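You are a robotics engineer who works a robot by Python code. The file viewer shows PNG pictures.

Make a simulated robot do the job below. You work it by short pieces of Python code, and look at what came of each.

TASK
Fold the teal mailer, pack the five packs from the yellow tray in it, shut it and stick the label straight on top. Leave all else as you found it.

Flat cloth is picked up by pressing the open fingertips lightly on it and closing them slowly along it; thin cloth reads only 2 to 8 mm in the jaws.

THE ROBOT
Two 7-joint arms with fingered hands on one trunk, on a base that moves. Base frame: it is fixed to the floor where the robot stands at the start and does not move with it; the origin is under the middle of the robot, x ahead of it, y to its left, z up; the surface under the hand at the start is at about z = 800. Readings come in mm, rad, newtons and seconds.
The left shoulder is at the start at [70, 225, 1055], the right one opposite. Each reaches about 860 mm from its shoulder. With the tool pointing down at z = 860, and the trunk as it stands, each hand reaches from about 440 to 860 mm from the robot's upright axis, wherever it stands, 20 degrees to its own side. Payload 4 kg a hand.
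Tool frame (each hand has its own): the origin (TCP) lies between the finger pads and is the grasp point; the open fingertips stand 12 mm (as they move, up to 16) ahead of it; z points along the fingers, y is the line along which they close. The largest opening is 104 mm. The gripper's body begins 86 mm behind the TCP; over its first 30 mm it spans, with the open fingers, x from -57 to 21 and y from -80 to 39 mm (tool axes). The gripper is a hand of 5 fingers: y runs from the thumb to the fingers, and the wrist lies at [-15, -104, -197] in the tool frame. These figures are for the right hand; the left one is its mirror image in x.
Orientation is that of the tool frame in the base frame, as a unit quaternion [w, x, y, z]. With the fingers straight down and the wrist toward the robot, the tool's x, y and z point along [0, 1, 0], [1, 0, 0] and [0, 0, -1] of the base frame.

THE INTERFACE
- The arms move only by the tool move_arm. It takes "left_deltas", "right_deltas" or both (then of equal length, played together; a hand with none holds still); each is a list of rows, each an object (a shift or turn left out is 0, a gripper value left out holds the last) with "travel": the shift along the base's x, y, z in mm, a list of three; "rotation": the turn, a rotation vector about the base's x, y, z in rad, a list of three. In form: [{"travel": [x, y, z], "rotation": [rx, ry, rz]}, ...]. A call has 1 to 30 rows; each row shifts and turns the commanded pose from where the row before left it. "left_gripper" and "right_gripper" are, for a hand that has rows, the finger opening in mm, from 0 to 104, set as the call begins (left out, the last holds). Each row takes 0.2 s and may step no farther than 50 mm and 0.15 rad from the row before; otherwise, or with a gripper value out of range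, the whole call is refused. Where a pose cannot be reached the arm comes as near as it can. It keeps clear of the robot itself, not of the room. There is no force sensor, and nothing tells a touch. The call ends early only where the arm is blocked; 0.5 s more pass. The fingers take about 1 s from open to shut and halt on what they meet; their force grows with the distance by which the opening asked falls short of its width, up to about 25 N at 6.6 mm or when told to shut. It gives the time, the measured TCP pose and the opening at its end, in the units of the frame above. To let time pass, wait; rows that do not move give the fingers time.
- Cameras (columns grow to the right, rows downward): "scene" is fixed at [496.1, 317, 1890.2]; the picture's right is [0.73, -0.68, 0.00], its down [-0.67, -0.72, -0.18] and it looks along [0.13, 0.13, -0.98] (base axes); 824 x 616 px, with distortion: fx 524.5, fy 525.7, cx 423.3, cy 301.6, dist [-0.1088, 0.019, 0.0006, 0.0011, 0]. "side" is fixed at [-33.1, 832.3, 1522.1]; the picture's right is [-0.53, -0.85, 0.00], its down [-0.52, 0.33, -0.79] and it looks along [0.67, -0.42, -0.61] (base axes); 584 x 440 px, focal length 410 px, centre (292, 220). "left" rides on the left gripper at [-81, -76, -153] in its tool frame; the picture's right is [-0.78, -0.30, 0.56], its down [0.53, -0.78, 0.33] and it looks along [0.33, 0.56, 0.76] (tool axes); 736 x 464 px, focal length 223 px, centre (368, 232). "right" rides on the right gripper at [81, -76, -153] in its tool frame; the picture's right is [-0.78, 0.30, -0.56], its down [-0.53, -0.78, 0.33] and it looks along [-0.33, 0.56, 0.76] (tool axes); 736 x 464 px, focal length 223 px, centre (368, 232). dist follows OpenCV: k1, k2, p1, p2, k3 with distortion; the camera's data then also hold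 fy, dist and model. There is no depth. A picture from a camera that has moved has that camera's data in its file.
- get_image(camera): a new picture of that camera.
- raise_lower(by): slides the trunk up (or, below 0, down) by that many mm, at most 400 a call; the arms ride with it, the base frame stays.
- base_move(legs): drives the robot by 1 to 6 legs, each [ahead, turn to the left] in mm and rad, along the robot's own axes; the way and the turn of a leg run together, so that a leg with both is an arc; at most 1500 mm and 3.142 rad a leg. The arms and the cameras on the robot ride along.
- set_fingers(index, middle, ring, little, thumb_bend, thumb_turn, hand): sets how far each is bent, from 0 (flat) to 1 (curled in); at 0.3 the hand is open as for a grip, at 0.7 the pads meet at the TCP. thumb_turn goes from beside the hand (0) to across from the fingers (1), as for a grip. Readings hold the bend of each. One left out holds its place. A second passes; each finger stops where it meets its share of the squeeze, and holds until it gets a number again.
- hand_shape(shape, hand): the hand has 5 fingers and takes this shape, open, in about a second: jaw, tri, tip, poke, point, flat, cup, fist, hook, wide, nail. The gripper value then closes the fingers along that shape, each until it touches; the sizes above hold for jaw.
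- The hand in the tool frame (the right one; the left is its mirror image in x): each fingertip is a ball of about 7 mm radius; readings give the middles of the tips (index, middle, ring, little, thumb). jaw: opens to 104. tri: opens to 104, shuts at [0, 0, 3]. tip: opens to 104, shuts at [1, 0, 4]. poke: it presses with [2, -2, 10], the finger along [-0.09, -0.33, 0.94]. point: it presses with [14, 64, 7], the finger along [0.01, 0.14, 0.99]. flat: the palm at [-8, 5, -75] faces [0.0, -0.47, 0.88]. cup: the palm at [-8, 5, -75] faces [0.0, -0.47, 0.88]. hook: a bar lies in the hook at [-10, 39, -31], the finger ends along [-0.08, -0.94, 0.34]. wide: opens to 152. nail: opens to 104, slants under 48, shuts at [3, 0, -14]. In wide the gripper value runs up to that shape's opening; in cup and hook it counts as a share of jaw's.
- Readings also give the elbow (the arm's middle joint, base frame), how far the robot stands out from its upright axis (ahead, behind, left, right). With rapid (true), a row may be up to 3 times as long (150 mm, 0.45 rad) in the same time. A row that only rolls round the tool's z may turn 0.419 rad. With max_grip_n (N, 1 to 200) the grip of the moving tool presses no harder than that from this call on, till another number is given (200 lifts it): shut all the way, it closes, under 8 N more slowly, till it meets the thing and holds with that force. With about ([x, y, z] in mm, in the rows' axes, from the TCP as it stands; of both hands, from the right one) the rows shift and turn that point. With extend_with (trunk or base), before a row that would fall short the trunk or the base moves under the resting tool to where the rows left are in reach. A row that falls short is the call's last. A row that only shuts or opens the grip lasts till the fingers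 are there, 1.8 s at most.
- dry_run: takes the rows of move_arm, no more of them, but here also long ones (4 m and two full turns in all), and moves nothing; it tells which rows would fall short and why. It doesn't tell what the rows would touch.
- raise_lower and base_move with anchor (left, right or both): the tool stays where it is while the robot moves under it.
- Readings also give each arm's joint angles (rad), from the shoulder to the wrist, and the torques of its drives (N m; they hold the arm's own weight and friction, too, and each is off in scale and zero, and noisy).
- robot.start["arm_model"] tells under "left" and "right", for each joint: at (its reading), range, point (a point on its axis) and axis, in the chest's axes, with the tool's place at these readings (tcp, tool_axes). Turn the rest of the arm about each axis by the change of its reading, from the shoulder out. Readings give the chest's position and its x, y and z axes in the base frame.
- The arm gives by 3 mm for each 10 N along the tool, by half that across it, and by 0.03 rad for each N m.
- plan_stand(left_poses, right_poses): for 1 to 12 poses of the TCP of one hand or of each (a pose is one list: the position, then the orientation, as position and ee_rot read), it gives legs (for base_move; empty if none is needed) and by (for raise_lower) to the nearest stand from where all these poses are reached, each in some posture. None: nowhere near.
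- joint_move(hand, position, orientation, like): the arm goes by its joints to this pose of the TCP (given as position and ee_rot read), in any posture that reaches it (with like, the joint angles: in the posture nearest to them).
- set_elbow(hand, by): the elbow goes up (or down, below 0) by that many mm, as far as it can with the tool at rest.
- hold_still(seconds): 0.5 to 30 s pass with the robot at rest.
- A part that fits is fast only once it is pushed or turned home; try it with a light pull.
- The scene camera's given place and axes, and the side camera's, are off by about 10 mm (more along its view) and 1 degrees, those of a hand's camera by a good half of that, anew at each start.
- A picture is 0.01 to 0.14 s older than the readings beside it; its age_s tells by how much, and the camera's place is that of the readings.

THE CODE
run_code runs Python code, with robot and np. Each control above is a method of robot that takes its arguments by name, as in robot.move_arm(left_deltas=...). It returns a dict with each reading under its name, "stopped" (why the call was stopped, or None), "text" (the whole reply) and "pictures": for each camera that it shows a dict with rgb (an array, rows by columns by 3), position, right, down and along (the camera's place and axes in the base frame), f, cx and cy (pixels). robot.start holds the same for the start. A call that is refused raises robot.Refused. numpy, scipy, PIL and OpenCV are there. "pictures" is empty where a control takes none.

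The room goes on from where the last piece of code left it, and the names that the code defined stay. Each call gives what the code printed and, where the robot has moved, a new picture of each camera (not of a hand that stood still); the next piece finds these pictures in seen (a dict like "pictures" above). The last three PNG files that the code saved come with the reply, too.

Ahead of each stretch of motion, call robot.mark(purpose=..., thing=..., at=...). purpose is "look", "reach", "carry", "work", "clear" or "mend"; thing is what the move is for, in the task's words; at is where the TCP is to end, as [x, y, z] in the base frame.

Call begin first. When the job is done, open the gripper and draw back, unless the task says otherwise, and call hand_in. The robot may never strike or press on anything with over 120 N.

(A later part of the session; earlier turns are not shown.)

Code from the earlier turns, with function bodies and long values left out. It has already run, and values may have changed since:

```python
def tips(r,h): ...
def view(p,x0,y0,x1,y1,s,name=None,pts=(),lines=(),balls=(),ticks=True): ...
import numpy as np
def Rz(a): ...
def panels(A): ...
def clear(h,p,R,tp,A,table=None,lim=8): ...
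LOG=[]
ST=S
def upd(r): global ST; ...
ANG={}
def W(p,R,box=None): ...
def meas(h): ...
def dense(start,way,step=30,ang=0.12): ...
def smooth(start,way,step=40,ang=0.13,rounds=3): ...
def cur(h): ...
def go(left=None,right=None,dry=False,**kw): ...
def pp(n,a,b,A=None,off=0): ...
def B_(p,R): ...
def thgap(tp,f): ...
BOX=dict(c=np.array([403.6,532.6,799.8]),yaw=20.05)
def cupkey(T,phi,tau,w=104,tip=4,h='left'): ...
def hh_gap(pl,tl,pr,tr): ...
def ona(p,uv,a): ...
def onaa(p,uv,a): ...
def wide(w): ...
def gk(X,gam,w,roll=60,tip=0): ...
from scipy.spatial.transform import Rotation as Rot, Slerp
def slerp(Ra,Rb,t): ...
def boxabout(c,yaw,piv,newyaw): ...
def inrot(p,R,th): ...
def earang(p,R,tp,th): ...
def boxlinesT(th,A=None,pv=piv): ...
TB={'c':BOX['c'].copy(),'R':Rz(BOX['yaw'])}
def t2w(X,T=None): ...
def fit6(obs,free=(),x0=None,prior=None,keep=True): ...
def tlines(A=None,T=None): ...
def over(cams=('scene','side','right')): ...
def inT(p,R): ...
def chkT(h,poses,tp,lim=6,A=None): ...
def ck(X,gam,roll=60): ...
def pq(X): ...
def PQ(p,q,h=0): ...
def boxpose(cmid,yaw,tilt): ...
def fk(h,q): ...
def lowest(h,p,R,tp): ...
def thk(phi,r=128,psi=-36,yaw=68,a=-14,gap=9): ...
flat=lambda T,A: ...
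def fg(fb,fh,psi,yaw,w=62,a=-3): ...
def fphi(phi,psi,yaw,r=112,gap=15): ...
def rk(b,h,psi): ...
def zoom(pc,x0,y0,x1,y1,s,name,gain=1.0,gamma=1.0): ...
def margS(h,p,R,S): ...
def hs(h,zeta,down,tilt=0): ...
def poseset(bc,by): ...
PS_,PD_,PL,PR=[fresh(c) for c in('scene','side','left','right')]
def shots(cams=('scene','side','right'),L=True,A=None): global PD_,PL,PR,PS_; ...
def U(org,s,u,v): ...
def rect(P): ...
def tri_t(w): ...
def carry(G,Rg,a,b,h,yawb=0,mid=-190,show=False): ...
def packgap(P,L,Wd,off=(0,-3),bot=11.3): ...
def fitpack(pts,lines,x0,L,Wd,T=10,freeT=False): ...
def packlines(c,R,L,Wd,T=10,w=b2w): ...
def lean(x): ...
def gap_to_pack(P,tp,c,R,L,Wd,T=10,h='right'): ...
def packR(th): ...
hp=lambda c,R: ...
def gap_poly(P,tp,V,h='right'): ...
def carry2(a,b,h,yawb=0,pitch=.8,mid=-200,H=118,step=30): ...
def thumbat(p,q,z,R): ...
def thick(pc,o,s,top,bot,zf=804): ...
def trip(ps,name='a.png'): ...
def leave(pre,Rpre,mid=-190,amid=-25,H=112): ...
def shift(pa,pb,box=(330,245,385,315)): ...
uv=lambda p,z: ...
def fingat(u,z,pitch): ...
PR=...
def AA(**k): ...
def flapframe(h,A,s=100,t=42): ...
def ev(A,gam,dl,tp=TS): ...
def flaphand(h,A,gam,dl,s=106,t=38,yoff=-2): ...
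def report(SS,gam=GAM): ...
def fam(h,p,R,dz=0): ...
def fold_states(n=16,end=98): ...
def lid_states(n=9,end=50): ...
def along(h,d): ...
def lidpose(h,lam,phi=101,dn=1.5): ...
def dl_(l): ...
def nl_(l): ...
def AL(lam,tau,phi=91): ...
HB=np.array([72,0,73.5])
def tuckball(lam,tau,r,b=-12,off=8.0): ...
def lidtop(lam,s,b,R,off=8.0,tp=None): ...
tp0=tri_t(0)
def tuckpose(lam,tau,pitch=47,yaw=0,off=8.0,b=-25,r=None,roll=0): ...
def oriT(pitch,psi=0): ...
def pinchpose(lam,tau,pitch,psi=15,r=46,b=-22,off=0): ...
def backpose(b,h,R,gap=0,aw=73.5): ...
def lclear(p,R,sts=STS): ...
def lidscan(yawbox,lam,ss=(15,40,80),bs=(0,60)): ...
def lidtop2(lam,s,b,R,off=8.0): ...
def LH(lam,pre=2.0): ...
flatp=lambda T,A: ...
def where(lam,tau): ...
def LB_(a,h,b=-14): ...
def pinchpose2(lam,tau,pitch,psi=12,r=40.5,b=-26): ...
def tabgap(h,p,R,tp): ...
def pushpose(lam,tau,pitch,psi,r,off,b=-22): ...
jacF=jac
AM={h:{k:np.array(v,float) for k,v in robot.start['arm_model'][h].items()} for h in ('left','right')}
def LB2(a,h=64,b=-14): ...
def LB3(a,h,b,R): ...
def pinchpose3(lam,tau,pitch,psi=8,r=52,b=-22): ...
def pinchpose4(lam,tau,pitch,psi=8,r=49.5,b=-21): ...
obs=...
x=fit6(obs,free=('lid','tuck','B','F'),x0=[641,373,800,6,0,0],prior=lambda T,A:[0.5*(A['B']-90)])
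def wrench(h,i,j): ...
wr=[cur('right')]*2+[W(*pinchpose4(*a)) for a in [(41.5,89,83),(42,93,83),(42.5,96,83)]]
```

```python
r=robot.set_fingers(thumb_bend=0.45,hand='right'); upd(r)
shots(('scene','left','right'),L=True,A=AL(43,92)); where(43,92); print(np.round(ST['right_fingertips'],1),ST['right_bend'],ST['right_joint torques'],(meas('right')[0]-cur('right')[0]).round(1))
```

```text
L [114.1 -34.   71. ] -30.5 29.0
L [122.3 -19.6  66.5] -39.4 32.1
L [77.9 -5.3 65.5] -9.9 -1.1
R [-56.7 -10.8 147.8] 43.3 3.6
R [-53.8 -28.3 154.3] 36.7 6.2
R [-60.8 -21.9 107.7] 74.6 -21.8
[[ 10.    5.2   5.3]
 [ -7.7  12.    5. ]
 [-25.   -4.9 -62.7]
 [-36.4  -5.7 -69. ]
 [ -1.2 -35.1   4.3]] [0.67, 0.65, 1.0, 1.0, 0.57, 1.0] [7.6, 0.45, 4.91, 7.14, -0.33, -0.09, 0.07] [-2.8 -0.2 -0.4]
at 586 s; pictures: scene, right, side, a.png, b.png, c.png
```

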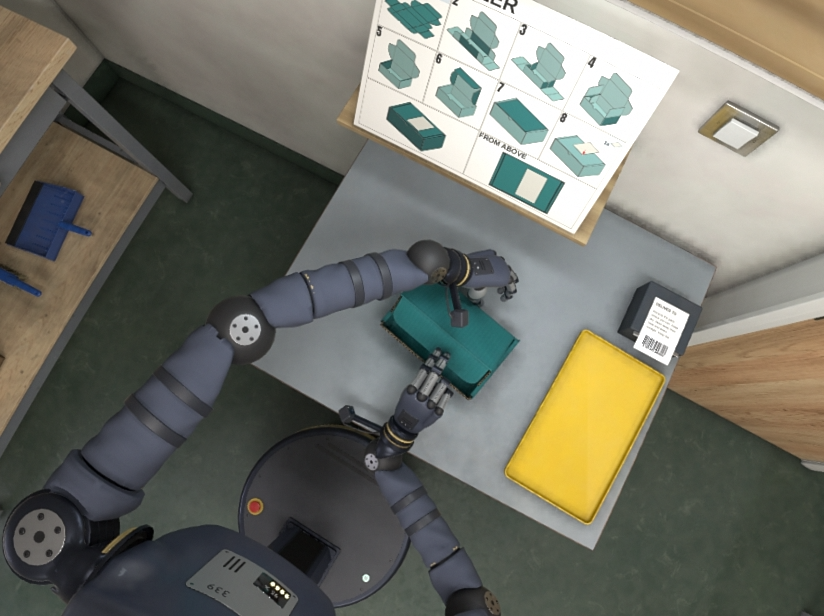

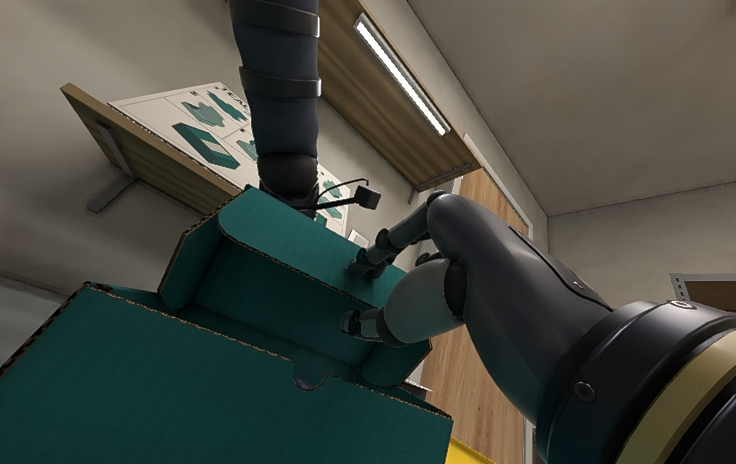

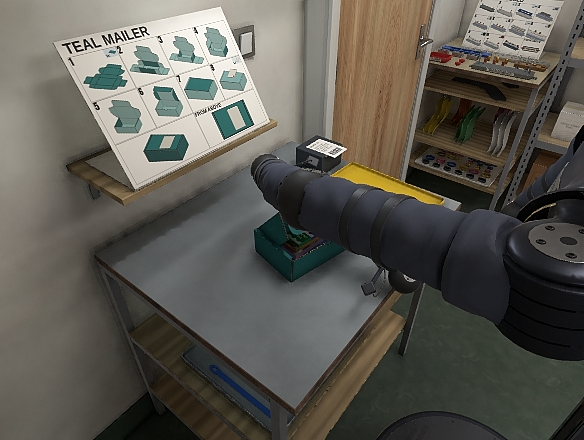

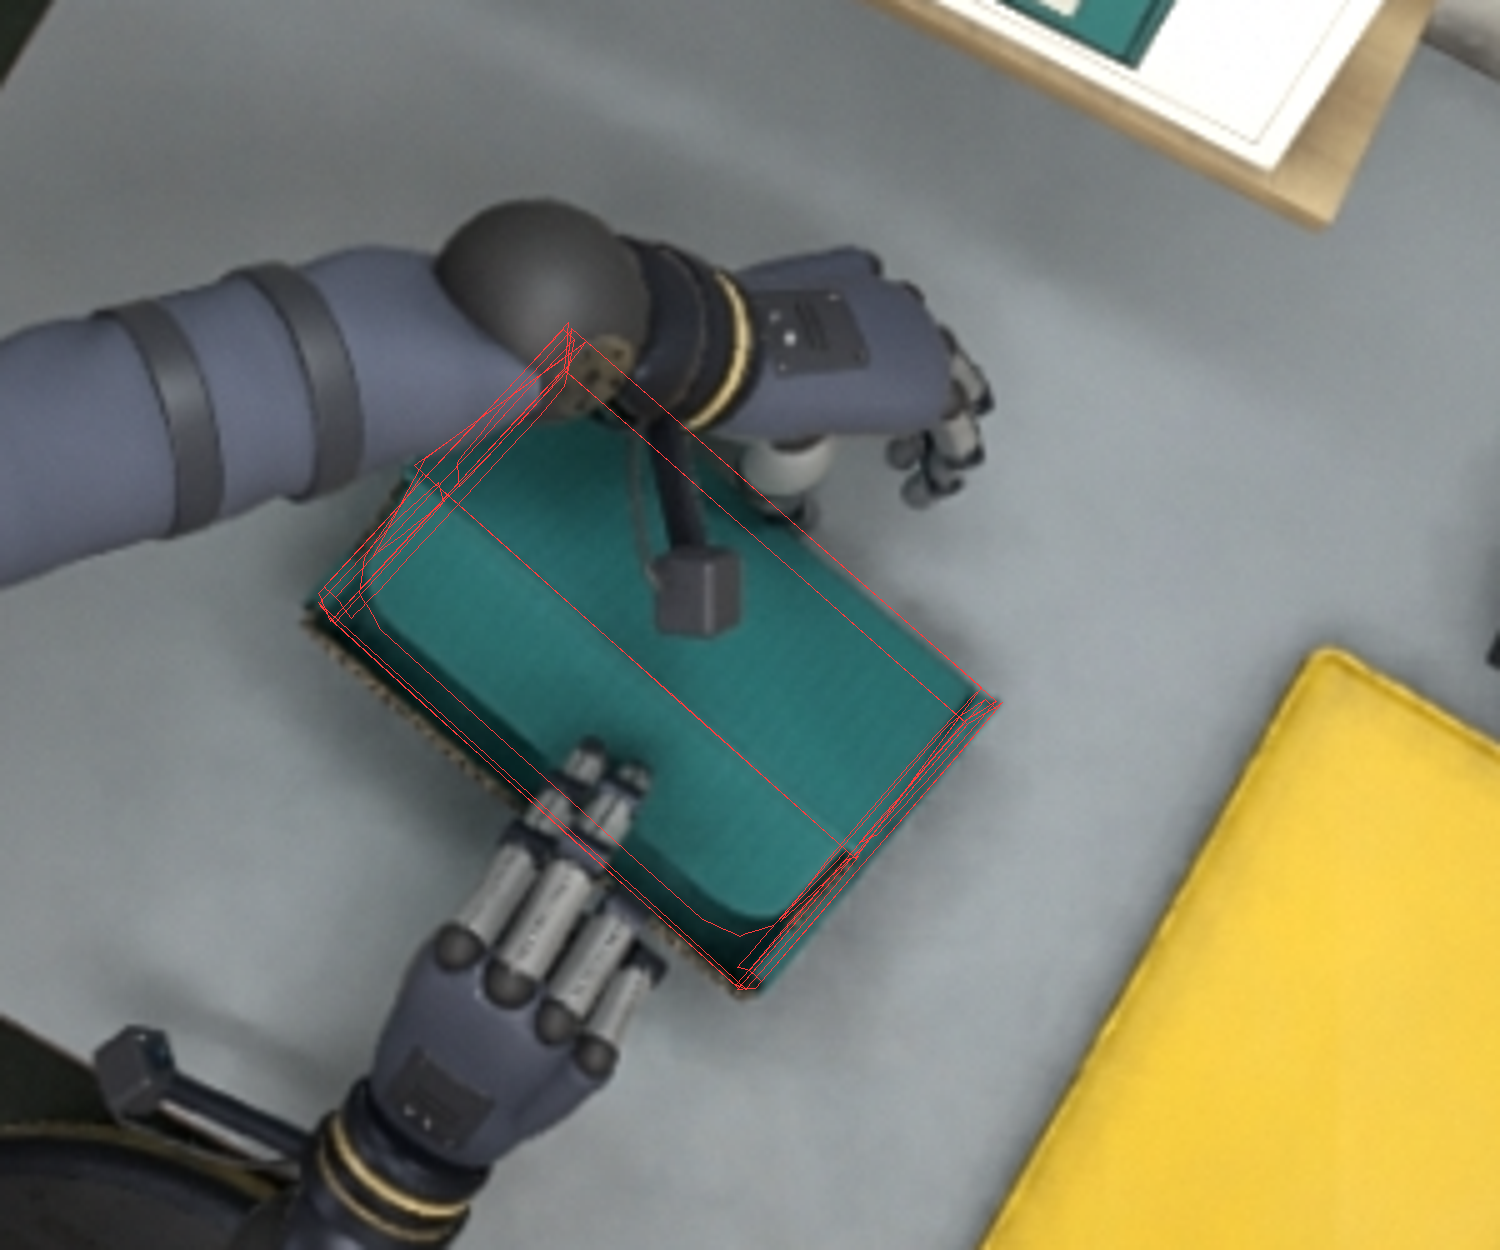

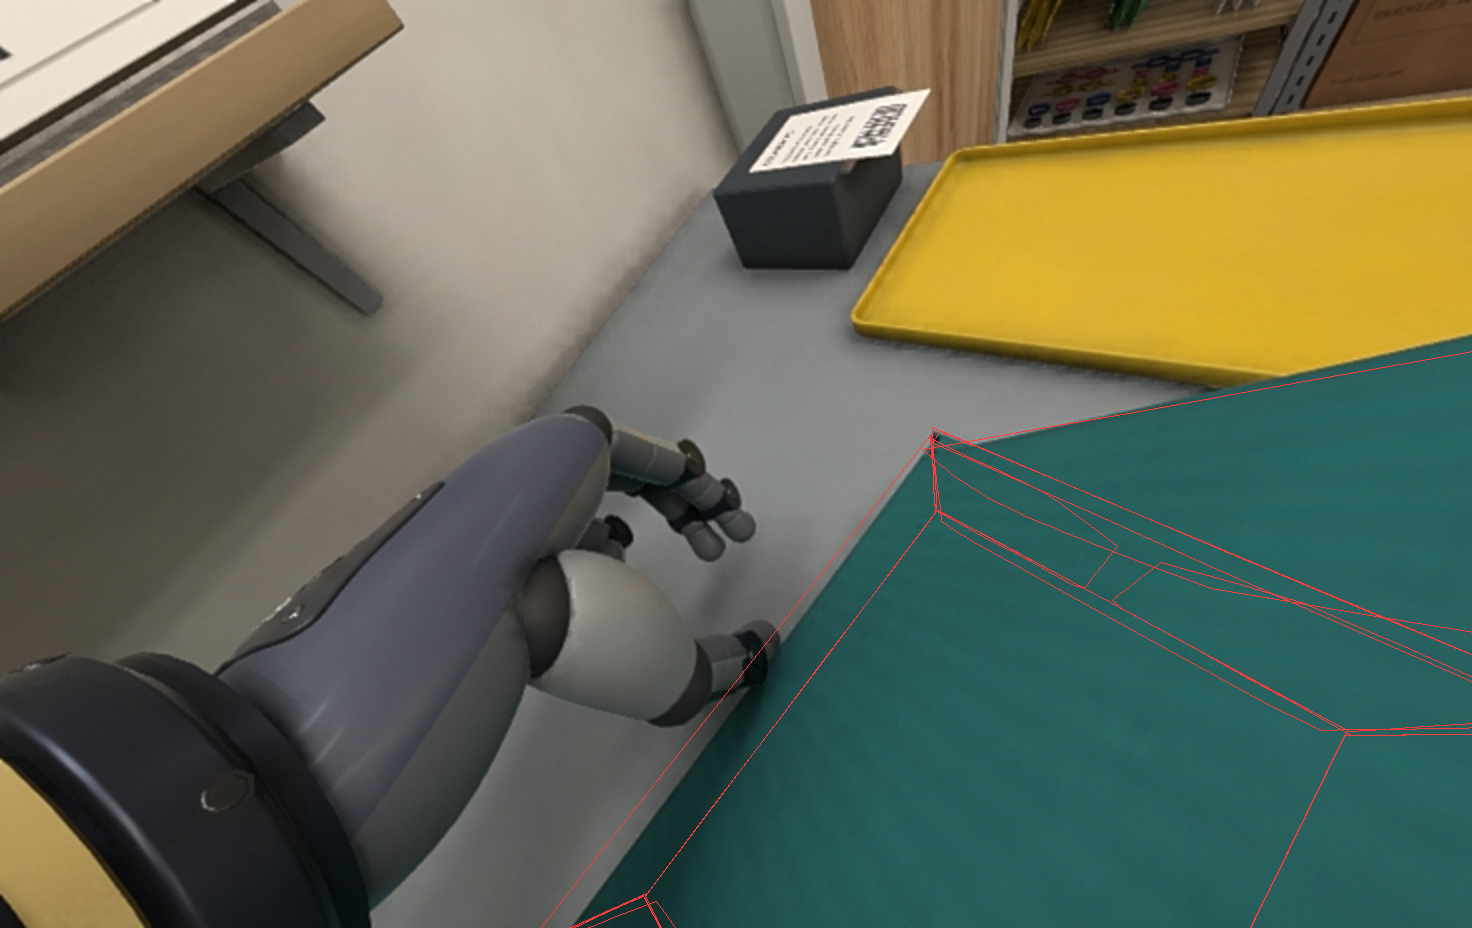

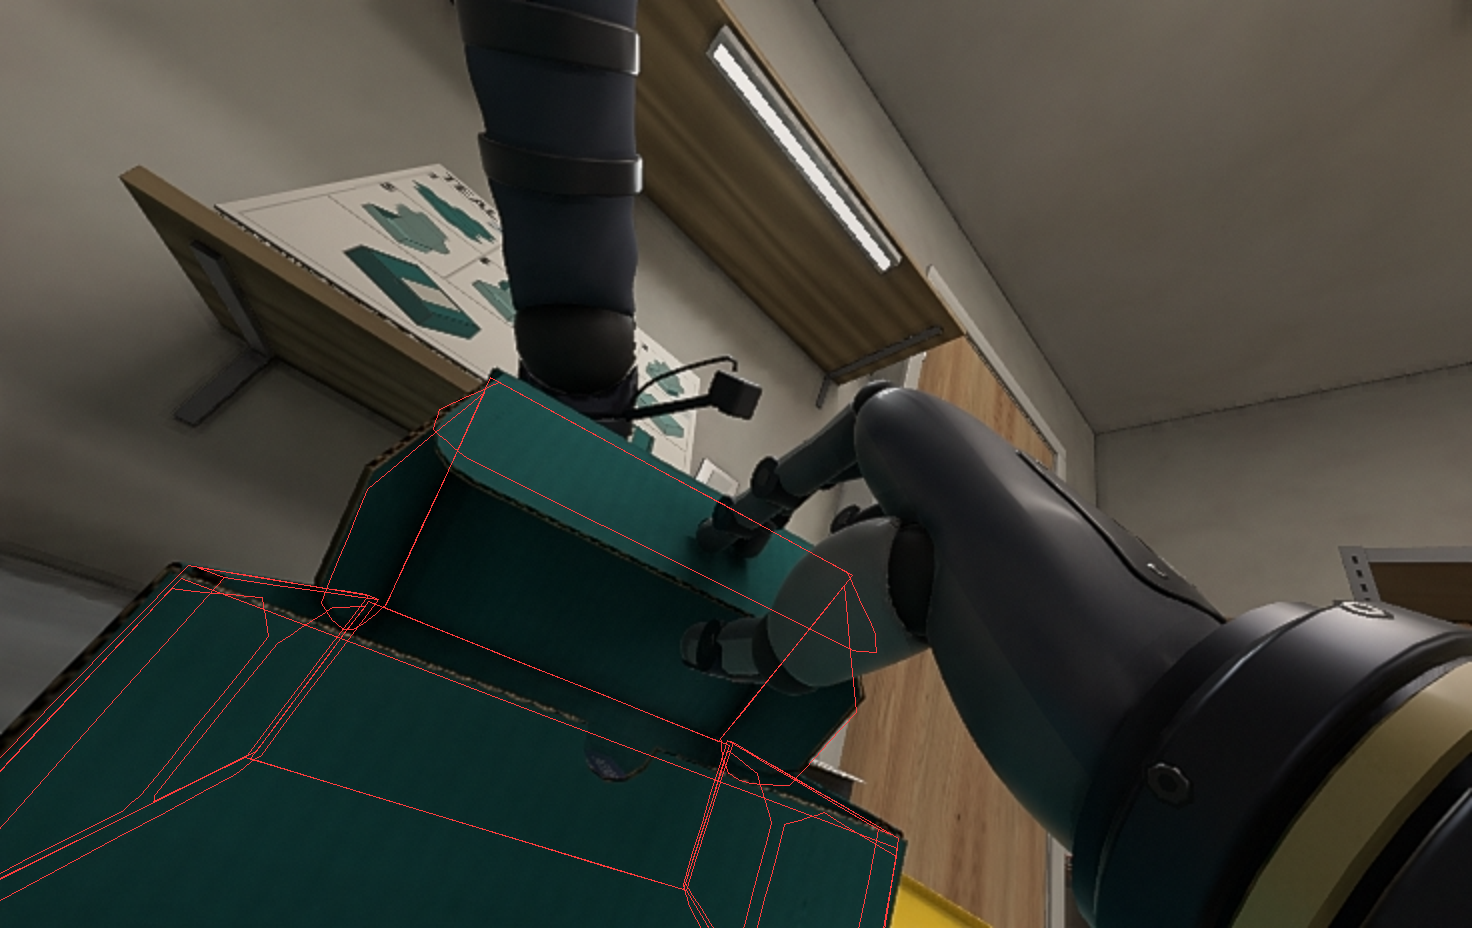

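```python
import inspect
print(ANG); shots(('scene','side','right'),A=AL(42,101))
where(42,101)
print(meas('left'),meas('right'))
```

```text
{'B': np.float64(91.10856686515051), 'lid': np.float64(46.45493196541255), 'dL': 95, 'dR': 91, 'eBL': 90, 'eBR': 90, 'F': np.float64(87.69167875855497), 'eFL': 90, 'eFR': 90, 'oL': 90, 'sL': 90, 'iL': 90, 'oR': 90, 'sR': 90, 'iR': 90, 'tuck': np.float64(66.1034143505036)}
L [114.1 -34.   71. ] -30.0 29.6
L [122.3 -19.6  66.5] -38.9 32.7
L [77.9 -5.3 65.5] -9.9 -1.0
R [-56.7 -10.8 147.8] 44.8 10.1
R [-53.8 -28.3 154.3] 37.9 11.7
R [-60.8 -21.9 107.7] 79.3 -10.8
(array([739.4, 366.7, 871.4]), array([[ 0.40135029,  0.91524441, -0.03529309],
       [ 0.88373022, -0.39708179, -0.24768315],
       [-0.24070486,  0.06821813, -0.96819805]])) (array([578.2, 346. , 942.9]), array([[-0.23085785,  0.11437738,  0.96624141],
       [ 0.97284972,  0.01042349,  0.23120287],
       [ 0.01637277,  0.99338269, -0.11367834]]))
at 586 s; pictures: a.png, b.png, c.png
```

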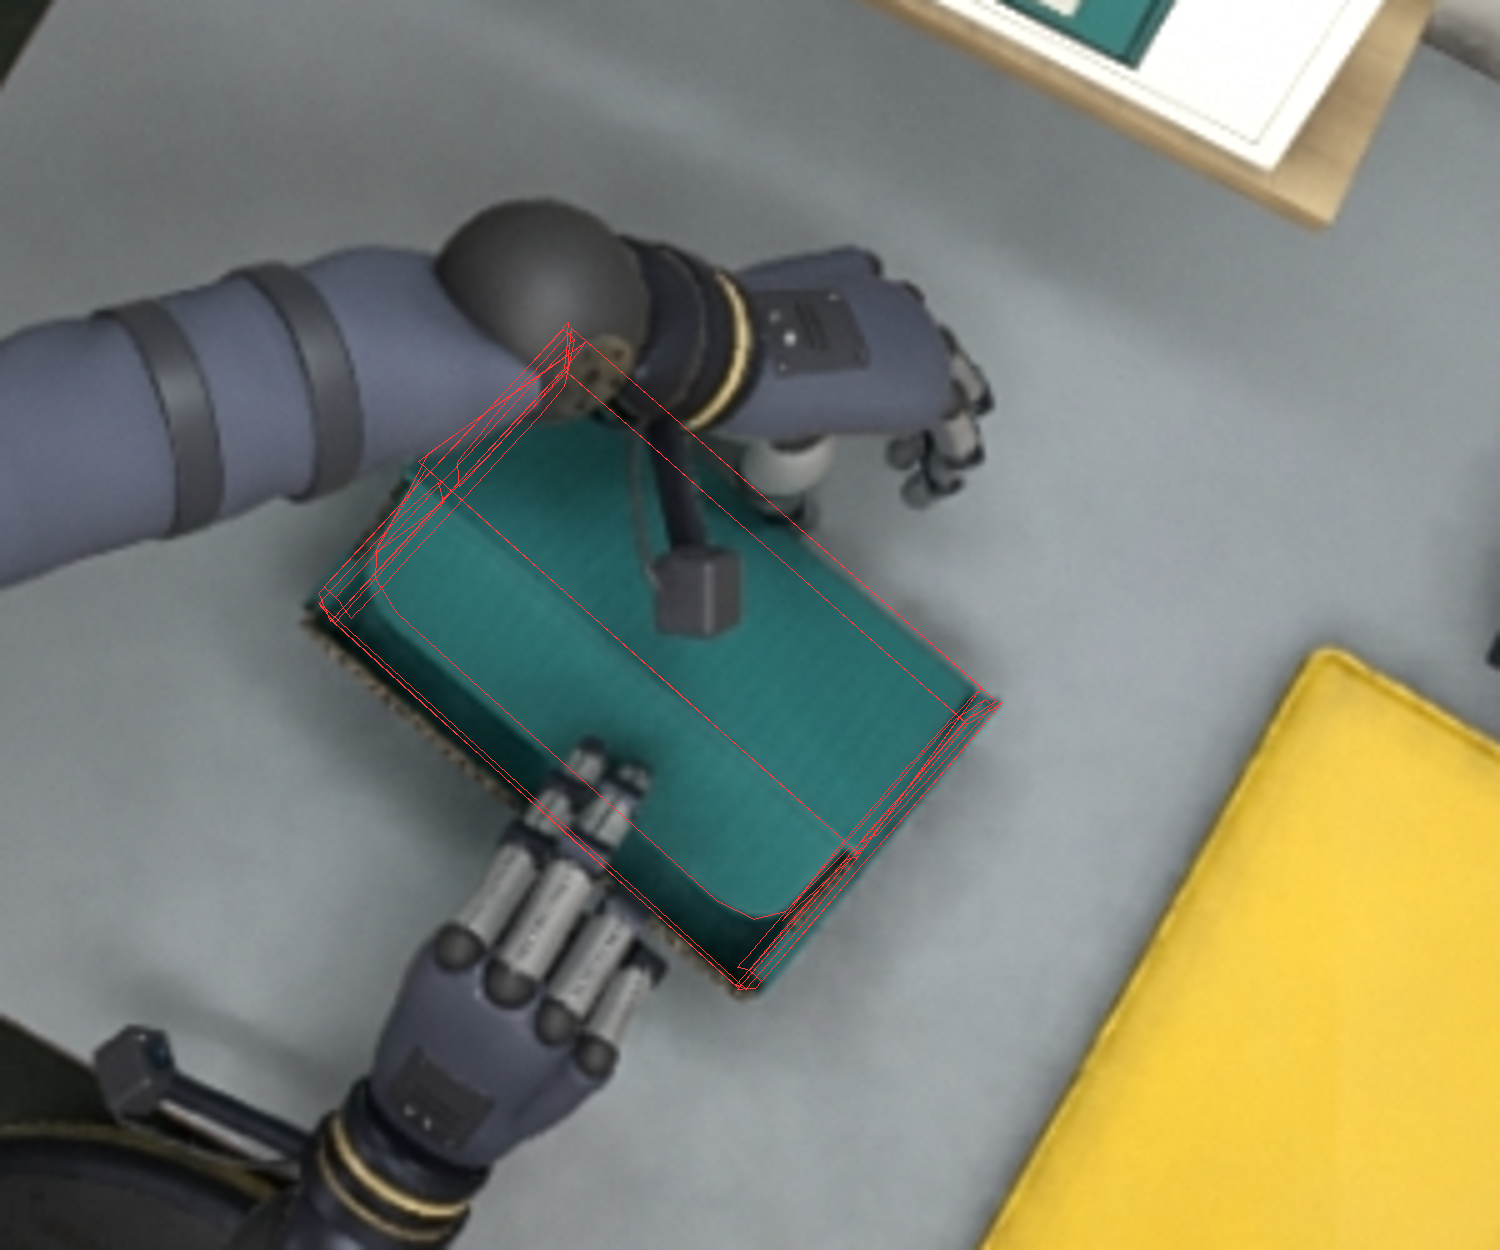

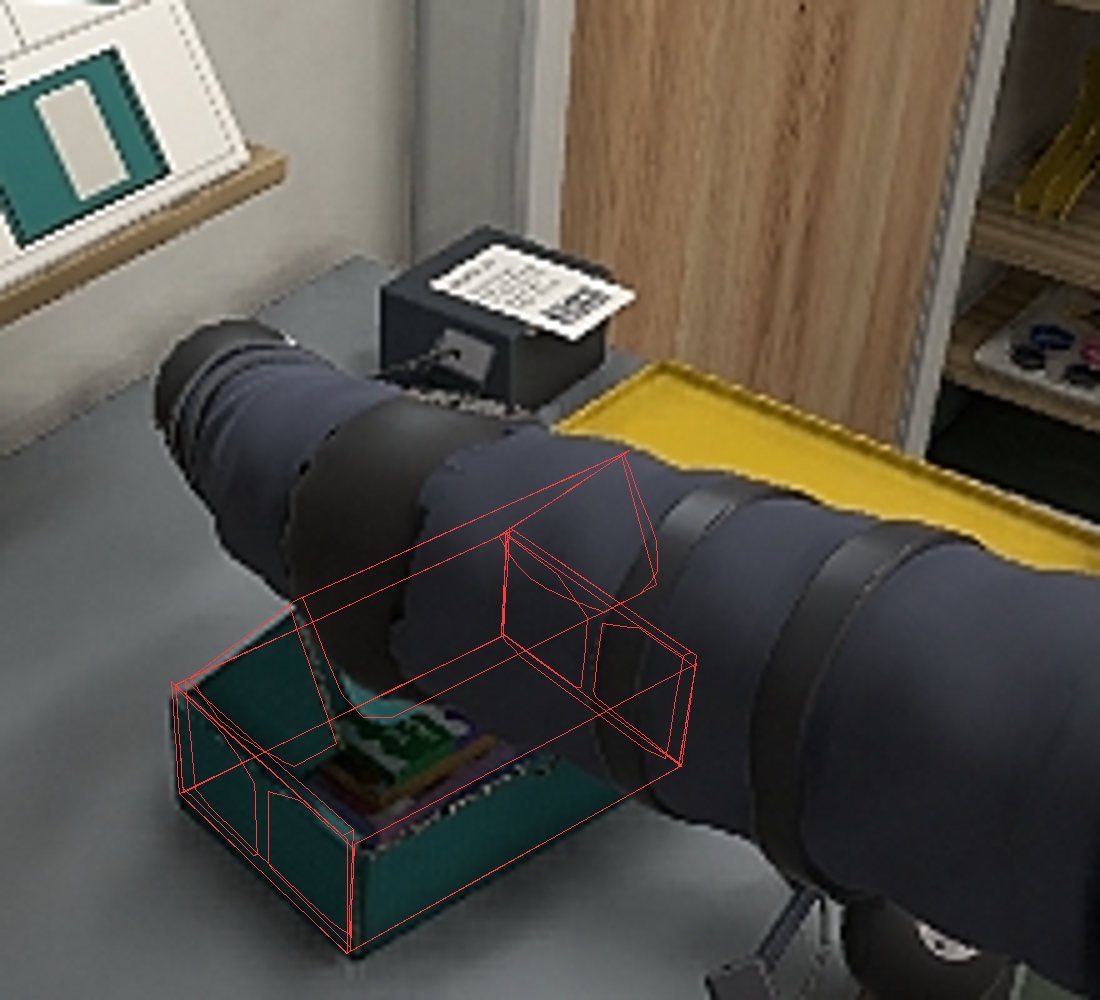

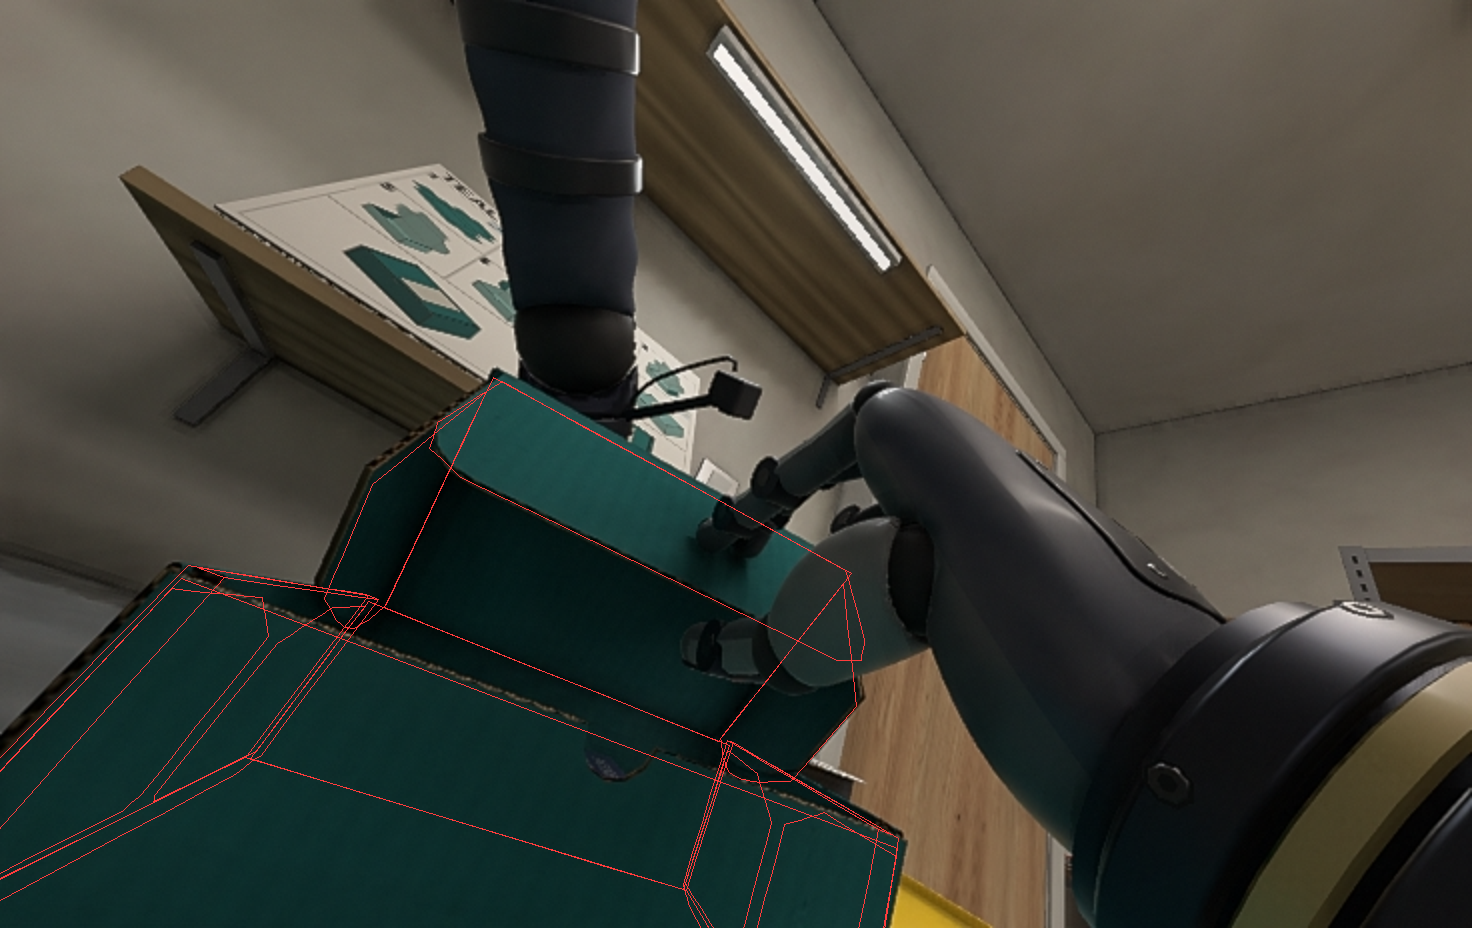

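```python
view(PS_,360,250,540,420,8,'a.png'); view(PD_,240,190,380,290,9,'b.png'); view(PR,0,150,500,464,3,'c.png')
print({k:np.round(v,1).tolist() for k,v in panels(AL(42,101)).items() if k in('tuck','lid','F','B','dL')})
```

```text
{'F': [[-72.0, -110.0, 1.0], [-72.0, 110.0, 1.0], [-74.9, 110.0, 73.4], [-74.9, -110.0, 73.4]], 'B': [[72.0, -110.0, 1.0], [72.0, 110.0, 1.0], [72.0, 110.0, 73.5], [72.0, -110.0, 73.5]], 'lid': [[72.0, -102.0, 73.5], [72.0, 102.0, 73.5], [-21.7, 102.0, 177.5], [-21.7, -102.0, 177.5]], 'tuck': [[-21.7, -98.0, 177.5], [-21.7, 98.0, 177.5], [-49.7, 98.0, 140.4], [-58.1, 92.0, 129.2], [-61.7, 78.0, 124.4], [-61.7, -78.0, 124.4], [-58.1, -92.0, 129.2], [-49.7, -98.0, 140.4]], 'dL': [[70.3, 102.0, 75.4], [58.6, 101.8, 67.5], [44.9, 101.5, 63.2], [29.4, 101.3, 64.1], [9.8, 101.1, 67.9], [-16.4, 100.9, 75.3], [-49.9, 100.9, 112.5], [-16.7, 102.0, 172.0]]}
at 586 s; pictures: a.png, b.png, c.png
```

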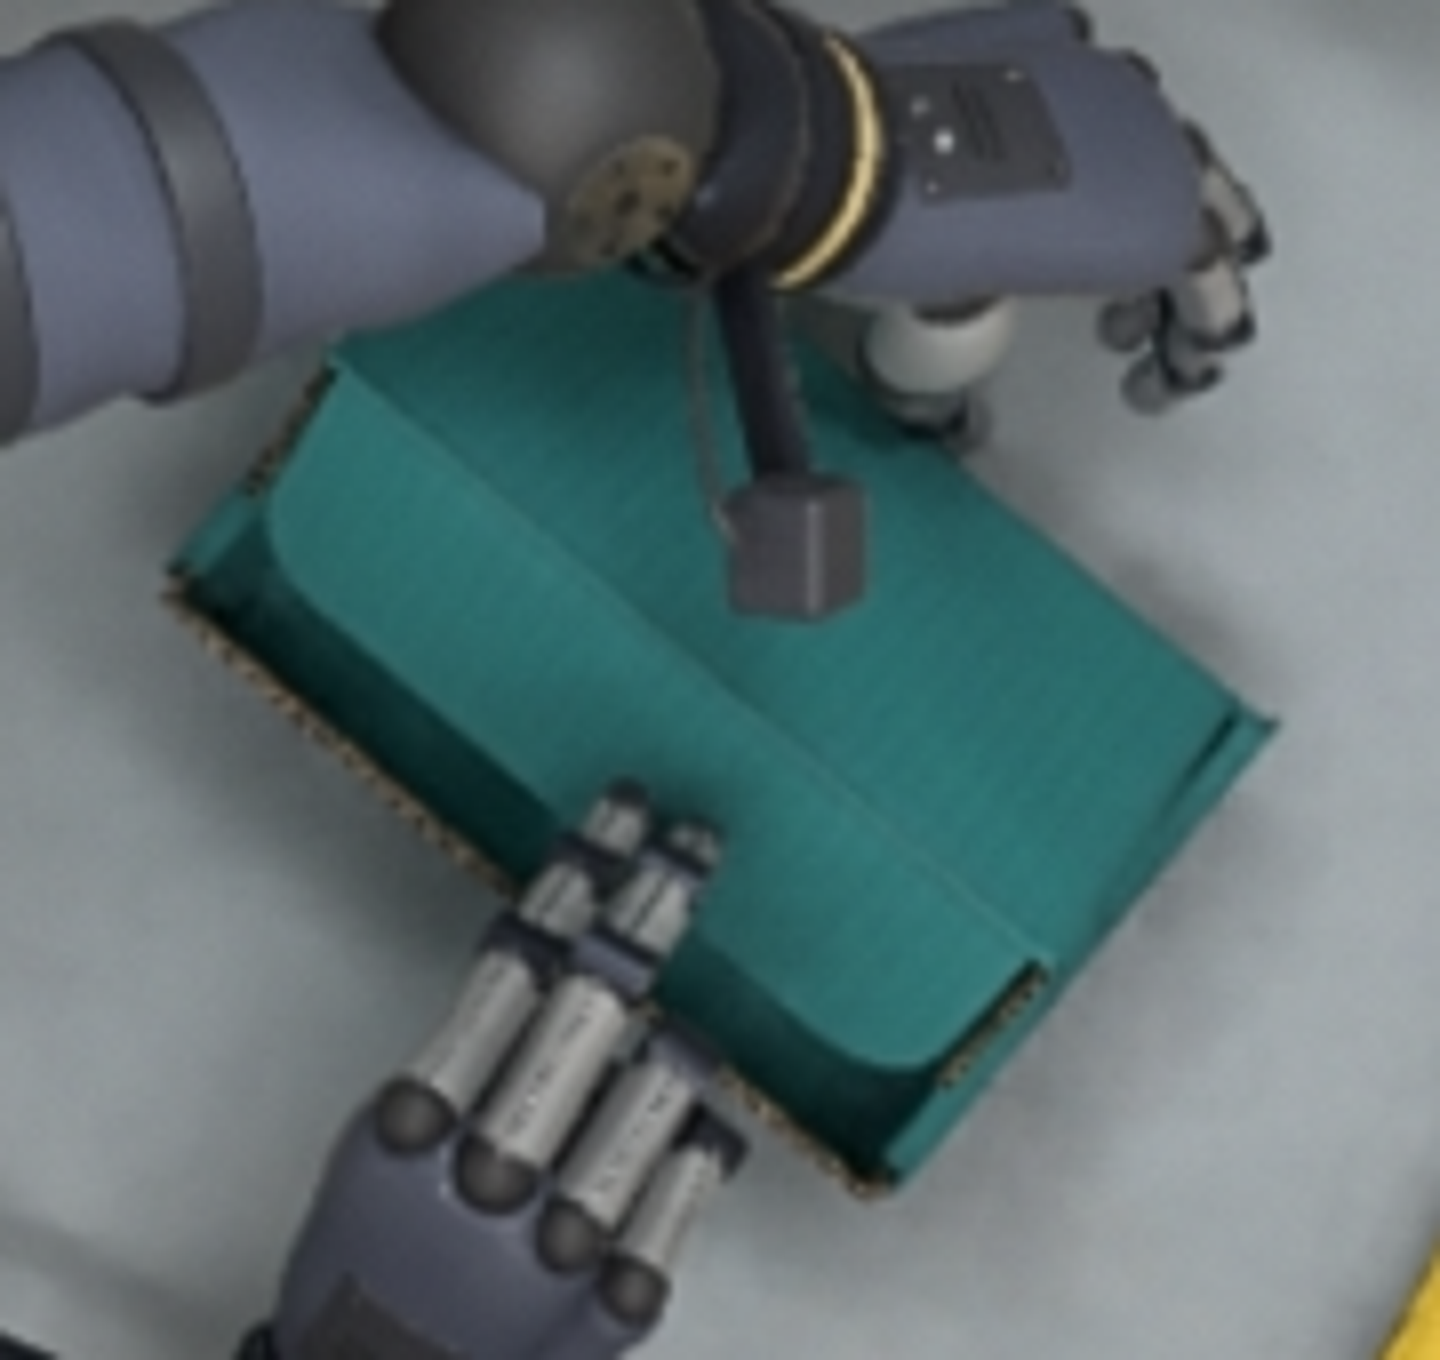

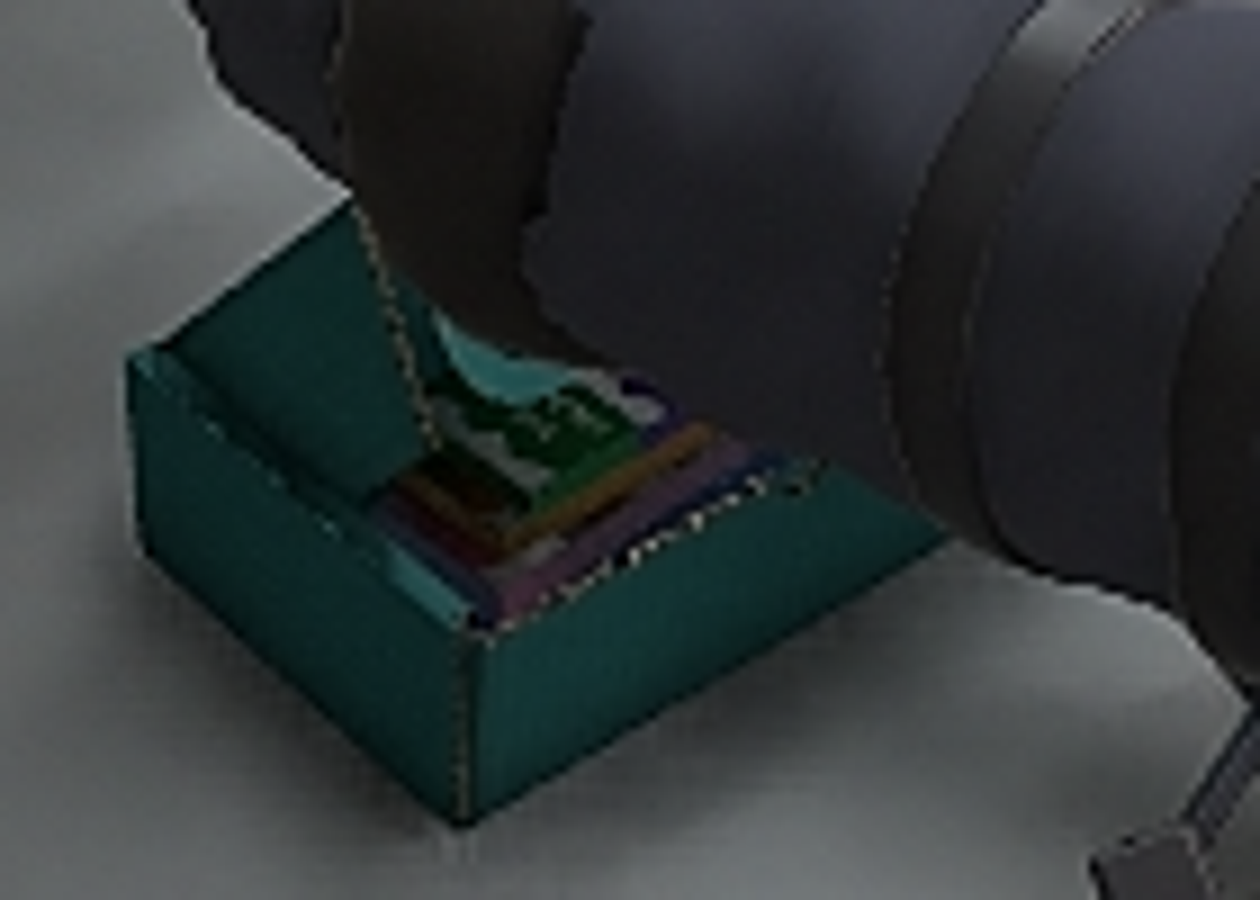

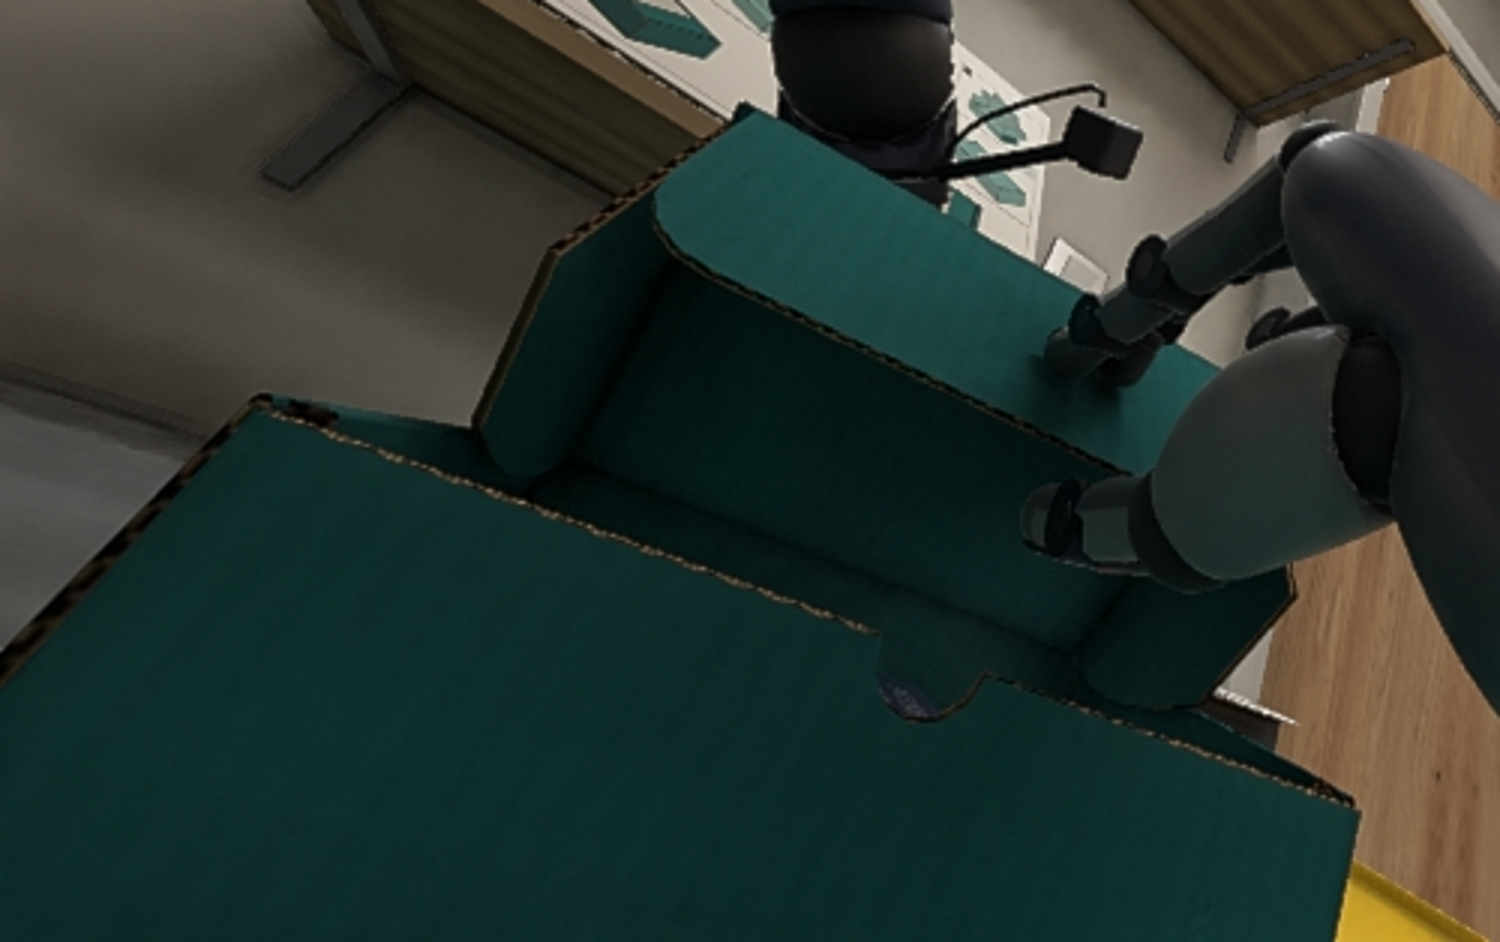

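```python
ANG.update(AL(42,101)); 
obs=[(PS_,(360,250),8,[('F',-144.5,110,168,594),('F',-144.5,-110,875,1193),('lid',284.5,102,333,355),('lid',284.5,-102,1048,962),('B',144.5,-110,1262,716),('tuck',351,78,312,598),('tuck',351,-78,852,1052)]),
(PD_,(240,190),9,[('F',-144.5,110,482,637),('F',-72,110,468,826),('B',144.5,110,135,352),('B',72,110,147,552),('lid',284.5,102,352,197)]),
(PR,(0,150),3,[('F',-144.5,110,256,403),('F',-144.5,-110,1358,808),('lid',284.5,102,742,104),('tuck',351,78,682,258)])]
x=fit6(obs,free=('lid','tuck','B','F'),x0=[633,373,799.8,6.5,0,0],prior=flatp)
x2=fit6(obs[:2],free=('lid','tuck','B','F'),x0=[633,373,799.8,6.5,0,0],prior=flatp,keep=False)
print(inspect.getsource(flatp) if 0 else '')
```

```text
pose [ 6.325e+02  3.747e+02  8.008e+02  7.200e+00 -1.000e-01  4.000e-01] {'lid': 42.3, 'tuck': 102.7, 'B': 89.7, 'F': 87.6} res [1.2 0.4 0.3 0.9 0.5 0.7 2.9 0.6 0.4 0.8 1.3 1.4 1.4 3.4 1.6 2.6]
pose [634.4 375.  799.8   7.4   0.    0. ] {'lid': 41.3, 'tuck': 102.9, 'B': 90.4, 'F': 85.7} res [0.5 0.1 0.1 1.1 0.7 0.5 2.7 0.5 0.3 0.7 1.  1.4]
at 586 s; pictures: none, as the robot has not moved
```

```python
BOX['c']=np.array([633.3,374.8,799.8]); BOX['yaw']=7.2
where(42,102.7)
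pc_,Rc_=B_(*cur('right')); pm_,Rm_=B_(*meas('right'))
tpR=np.array([(t-meas('right')[0])@meas('right')[1] for t in tips(ST,'right')]); print(tpR.round(1))
ballc=pc_+(tpR[:2]@Rc_.T).mean(0); v=ballc-HB-140*dl_(42); print('cmd ball',ballc.round(1),v@dl_(144.7),v@nl_(144.7)); print(pc_,pm_); print(Rot.from_matrix(oriT(83,8).T@Rc_).as_rotvec(degrees=True))
def tippos(lam,tau): return HB+140*dl_(lam)+66.5*dl_(lam+tau)
def pushR(lam,tau,pitch,r,off,b,psi=8,yaw=-1.5):
    R=Rz(yaw)@oriT(pitch,psi); return tuckball(lam,tau,r,b,off)-(tpR[:2]@R.T).mean(0),R
for lam,tau,pitch,r in [(42,102.7,83,41),(46,103.5,71,39),(50,104,62,37.5),(54,105,58,36.5),(58,105.5,57,36),(62,105.5,57,35.5),(66,103,57,35),(70,100,57,35)]:
    p,R=pushR(lam,tau,pitch,r,8,-21)
    print(lam,tau,pitch,'tip',tippos(lam,tau).round(1),'p',p.round(1),clear('right',p,R,tpR,AL(lam,tau),None,12),tabgap('right',*W(p,R),tpR))
```

```text
L [116.6 -38.8  71. ] -31.7 31.4
L [125.2 -24.6  66.5] -40.8 34.9
L [81.1 -9.2 65.5] -12.1 1.4
R [-53.5 -11.2 147.8] 42.6 8.8
R [-51.1 -28.8 154.3] 36.0 10.6
R [-57.9 -22.3 107.7] 77.9 -10.8
[[ 10.    5.2   5.3]
 [ -7.7  12.    5. ]
 [-25.   -4.9 -62.7]
 [-36.4  -5.7 -69. ]
 [ -1.2 -35.1   4.3]]
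cmd ball [-49.5 -20.2 151.5] 37.356979052119776 7.653803821622517
[-55.50881232 -21.85697673 143.54076672] [-58.27511717 -21.66704223 143.1       ]
[-0.02506123 -1.46657189  0.17831993]
42 102.7 83 tip [-60.1   0.  123.3] p [-57.9 -22.7 140.8] [(-0.8, 'f0', 'tuck'), (0.8, 'f1', 'tuck'), (8.9, 'th', 'tuck')] (20.9, 'wrist')
46 103.5 71 tip [-62.5   0.  113.5] p [-62.9 -22.7 134.7] [(-0.2, 'f1', 'tuck'), (0.2, 'f0', 'tuck'), (7.5, 'th', 'tuck')] (62.5, 'wrist')
50 104 62 tip [-64.4   0.  103.7] p [-67.3 -22.6 128. ] [(-1.0, 'f1', 'tuck'), (1.0, 'f0', 'tuck'), (9.8, 'th', 'tuck')] (88.0, 'th')
54 105 58 tip [-65.1   0.   93.7] p [-70.6 -22.6 119.9] [(-1.5, 'f1', 'tuck'), (1.5, 'f0', 'tuck'), (9.8, 'th', 'F')] (80.8, 'th')
58 105.5 57 tip [-65.6   0.   83.9] p [-73.5 -22.6 110.9] [(-1.8, 'f1', 'tuck'), (1.8, 'f0', 'tuck'), (7.0, 'th', 'F')] (72.1, 'th')
62 105.5 57 tip [-66.    0.   74.3] p [-76.  -22.6 101.8] [(-2.0, 'f1', 'tuck'), (2.0, 'f0', 'tuck'), (8.5, 'th', 'F'), (10.9, 'f1', 'lid')] (62.9, 'th')
66 103 57 tip [-68.6   0.   65.2] p [-79.3 -22.6  93.1] [(-2.1, 'f1', 'tuck'), (2.1, 'f0', 'tuck'), (9.9, 'f1', 'lid')] (54.2, 'th')
70 100 57 tip [-71.1   0.   55.9] p [-82.4 -22.6  83.8] [(-2.1, 'f1', 'tuck'), (2.1, 'f0', 'tuck'), (4.6, 'f0', 'F'), (9.4, 'f1', 'lid'), (9.6, 'f1', 'F')] (44.9, 'th')
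at 586 s; pictures: none, as the robot has not moved
```

```python
print(tri_t(0).round(1))
WP=[(45,103,74,37,7),(48.5,103.7,64,36,5),(52.5,104.5,57,35,3),(57,105,55,34.5,2)]
way=[W(*pushR(l,t,pi_,r,7.65,-20.2,psi)) for l,t,pi_,r,psi in WP]
for (l,t,pi_,r,psi),w in zip(WP,way):
    print(l,clear('right',*B_(*w),tpR,AL(l,t),None,14),tabgap('right',*w,tpR))
path=smooth(cur('right'),way,step=5,ang=0.045); print(len(path))
print(go(right=path,dry=True))
pe=W(*pushR(68,102,55,33,7.65,-20.2,2)); print(go(right=path+dense(path[-1],[pe],8,0.1),dry=True))
```

```text
[[  9.    7.    4. ]
 [ -9.    7.    4. ]
 [-24.4  -6.4 -51.9]
 [-36.2  -8.8 -56.7]
 [  0.   -8.    3. ]]
45 [(-0.6, 'f0', 'tuck'), (-0.1, 'f1', 'tuck'), (5.3, 'th', 'tuck')] (53.7, 'wrist')
48.5 [(-0.7, 'f1', 'tuck'), (-0.0, 'f0', 'tuck'), (6.9, 'th', 'tuck')] (87.3, 'wrist')
52.5 [(-1.0, 'f1', 'tuck'), (0.3, 'f0', 'tuck'), (11.7, 'th', 'tuck'), (13.9, 'th', 'F')] (86.2, 'th')
57 [(-1.3, 'f1', 'tuck'), (0.6, 'f0', 'tuck'), (9.6, 'th', 'F'), (12.8, 'f1', 'lid')] (76.9, 'th')
13
every row is in reach
right fingertips at the last pose, as now bent (base frame): [[569.0, 356.0, 916.0], [575.0, 339.0, 920.0], [512.0, 313.0, 946.0], [508.0, 302.0, 948.0], [548.0, 342.0, 883.0]]
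None
every row is in reach
right fingertips at the last pose, as now bent (base frame): [[561.0, 355.0, 891.0], [567.0, 338.0, 896.0], [505.0, 312.0, 921.0], [501.0, 301.0, 924.0], [540.0, 341.0, 858.0]]
None
at 586 s; pictures: scene, side
```

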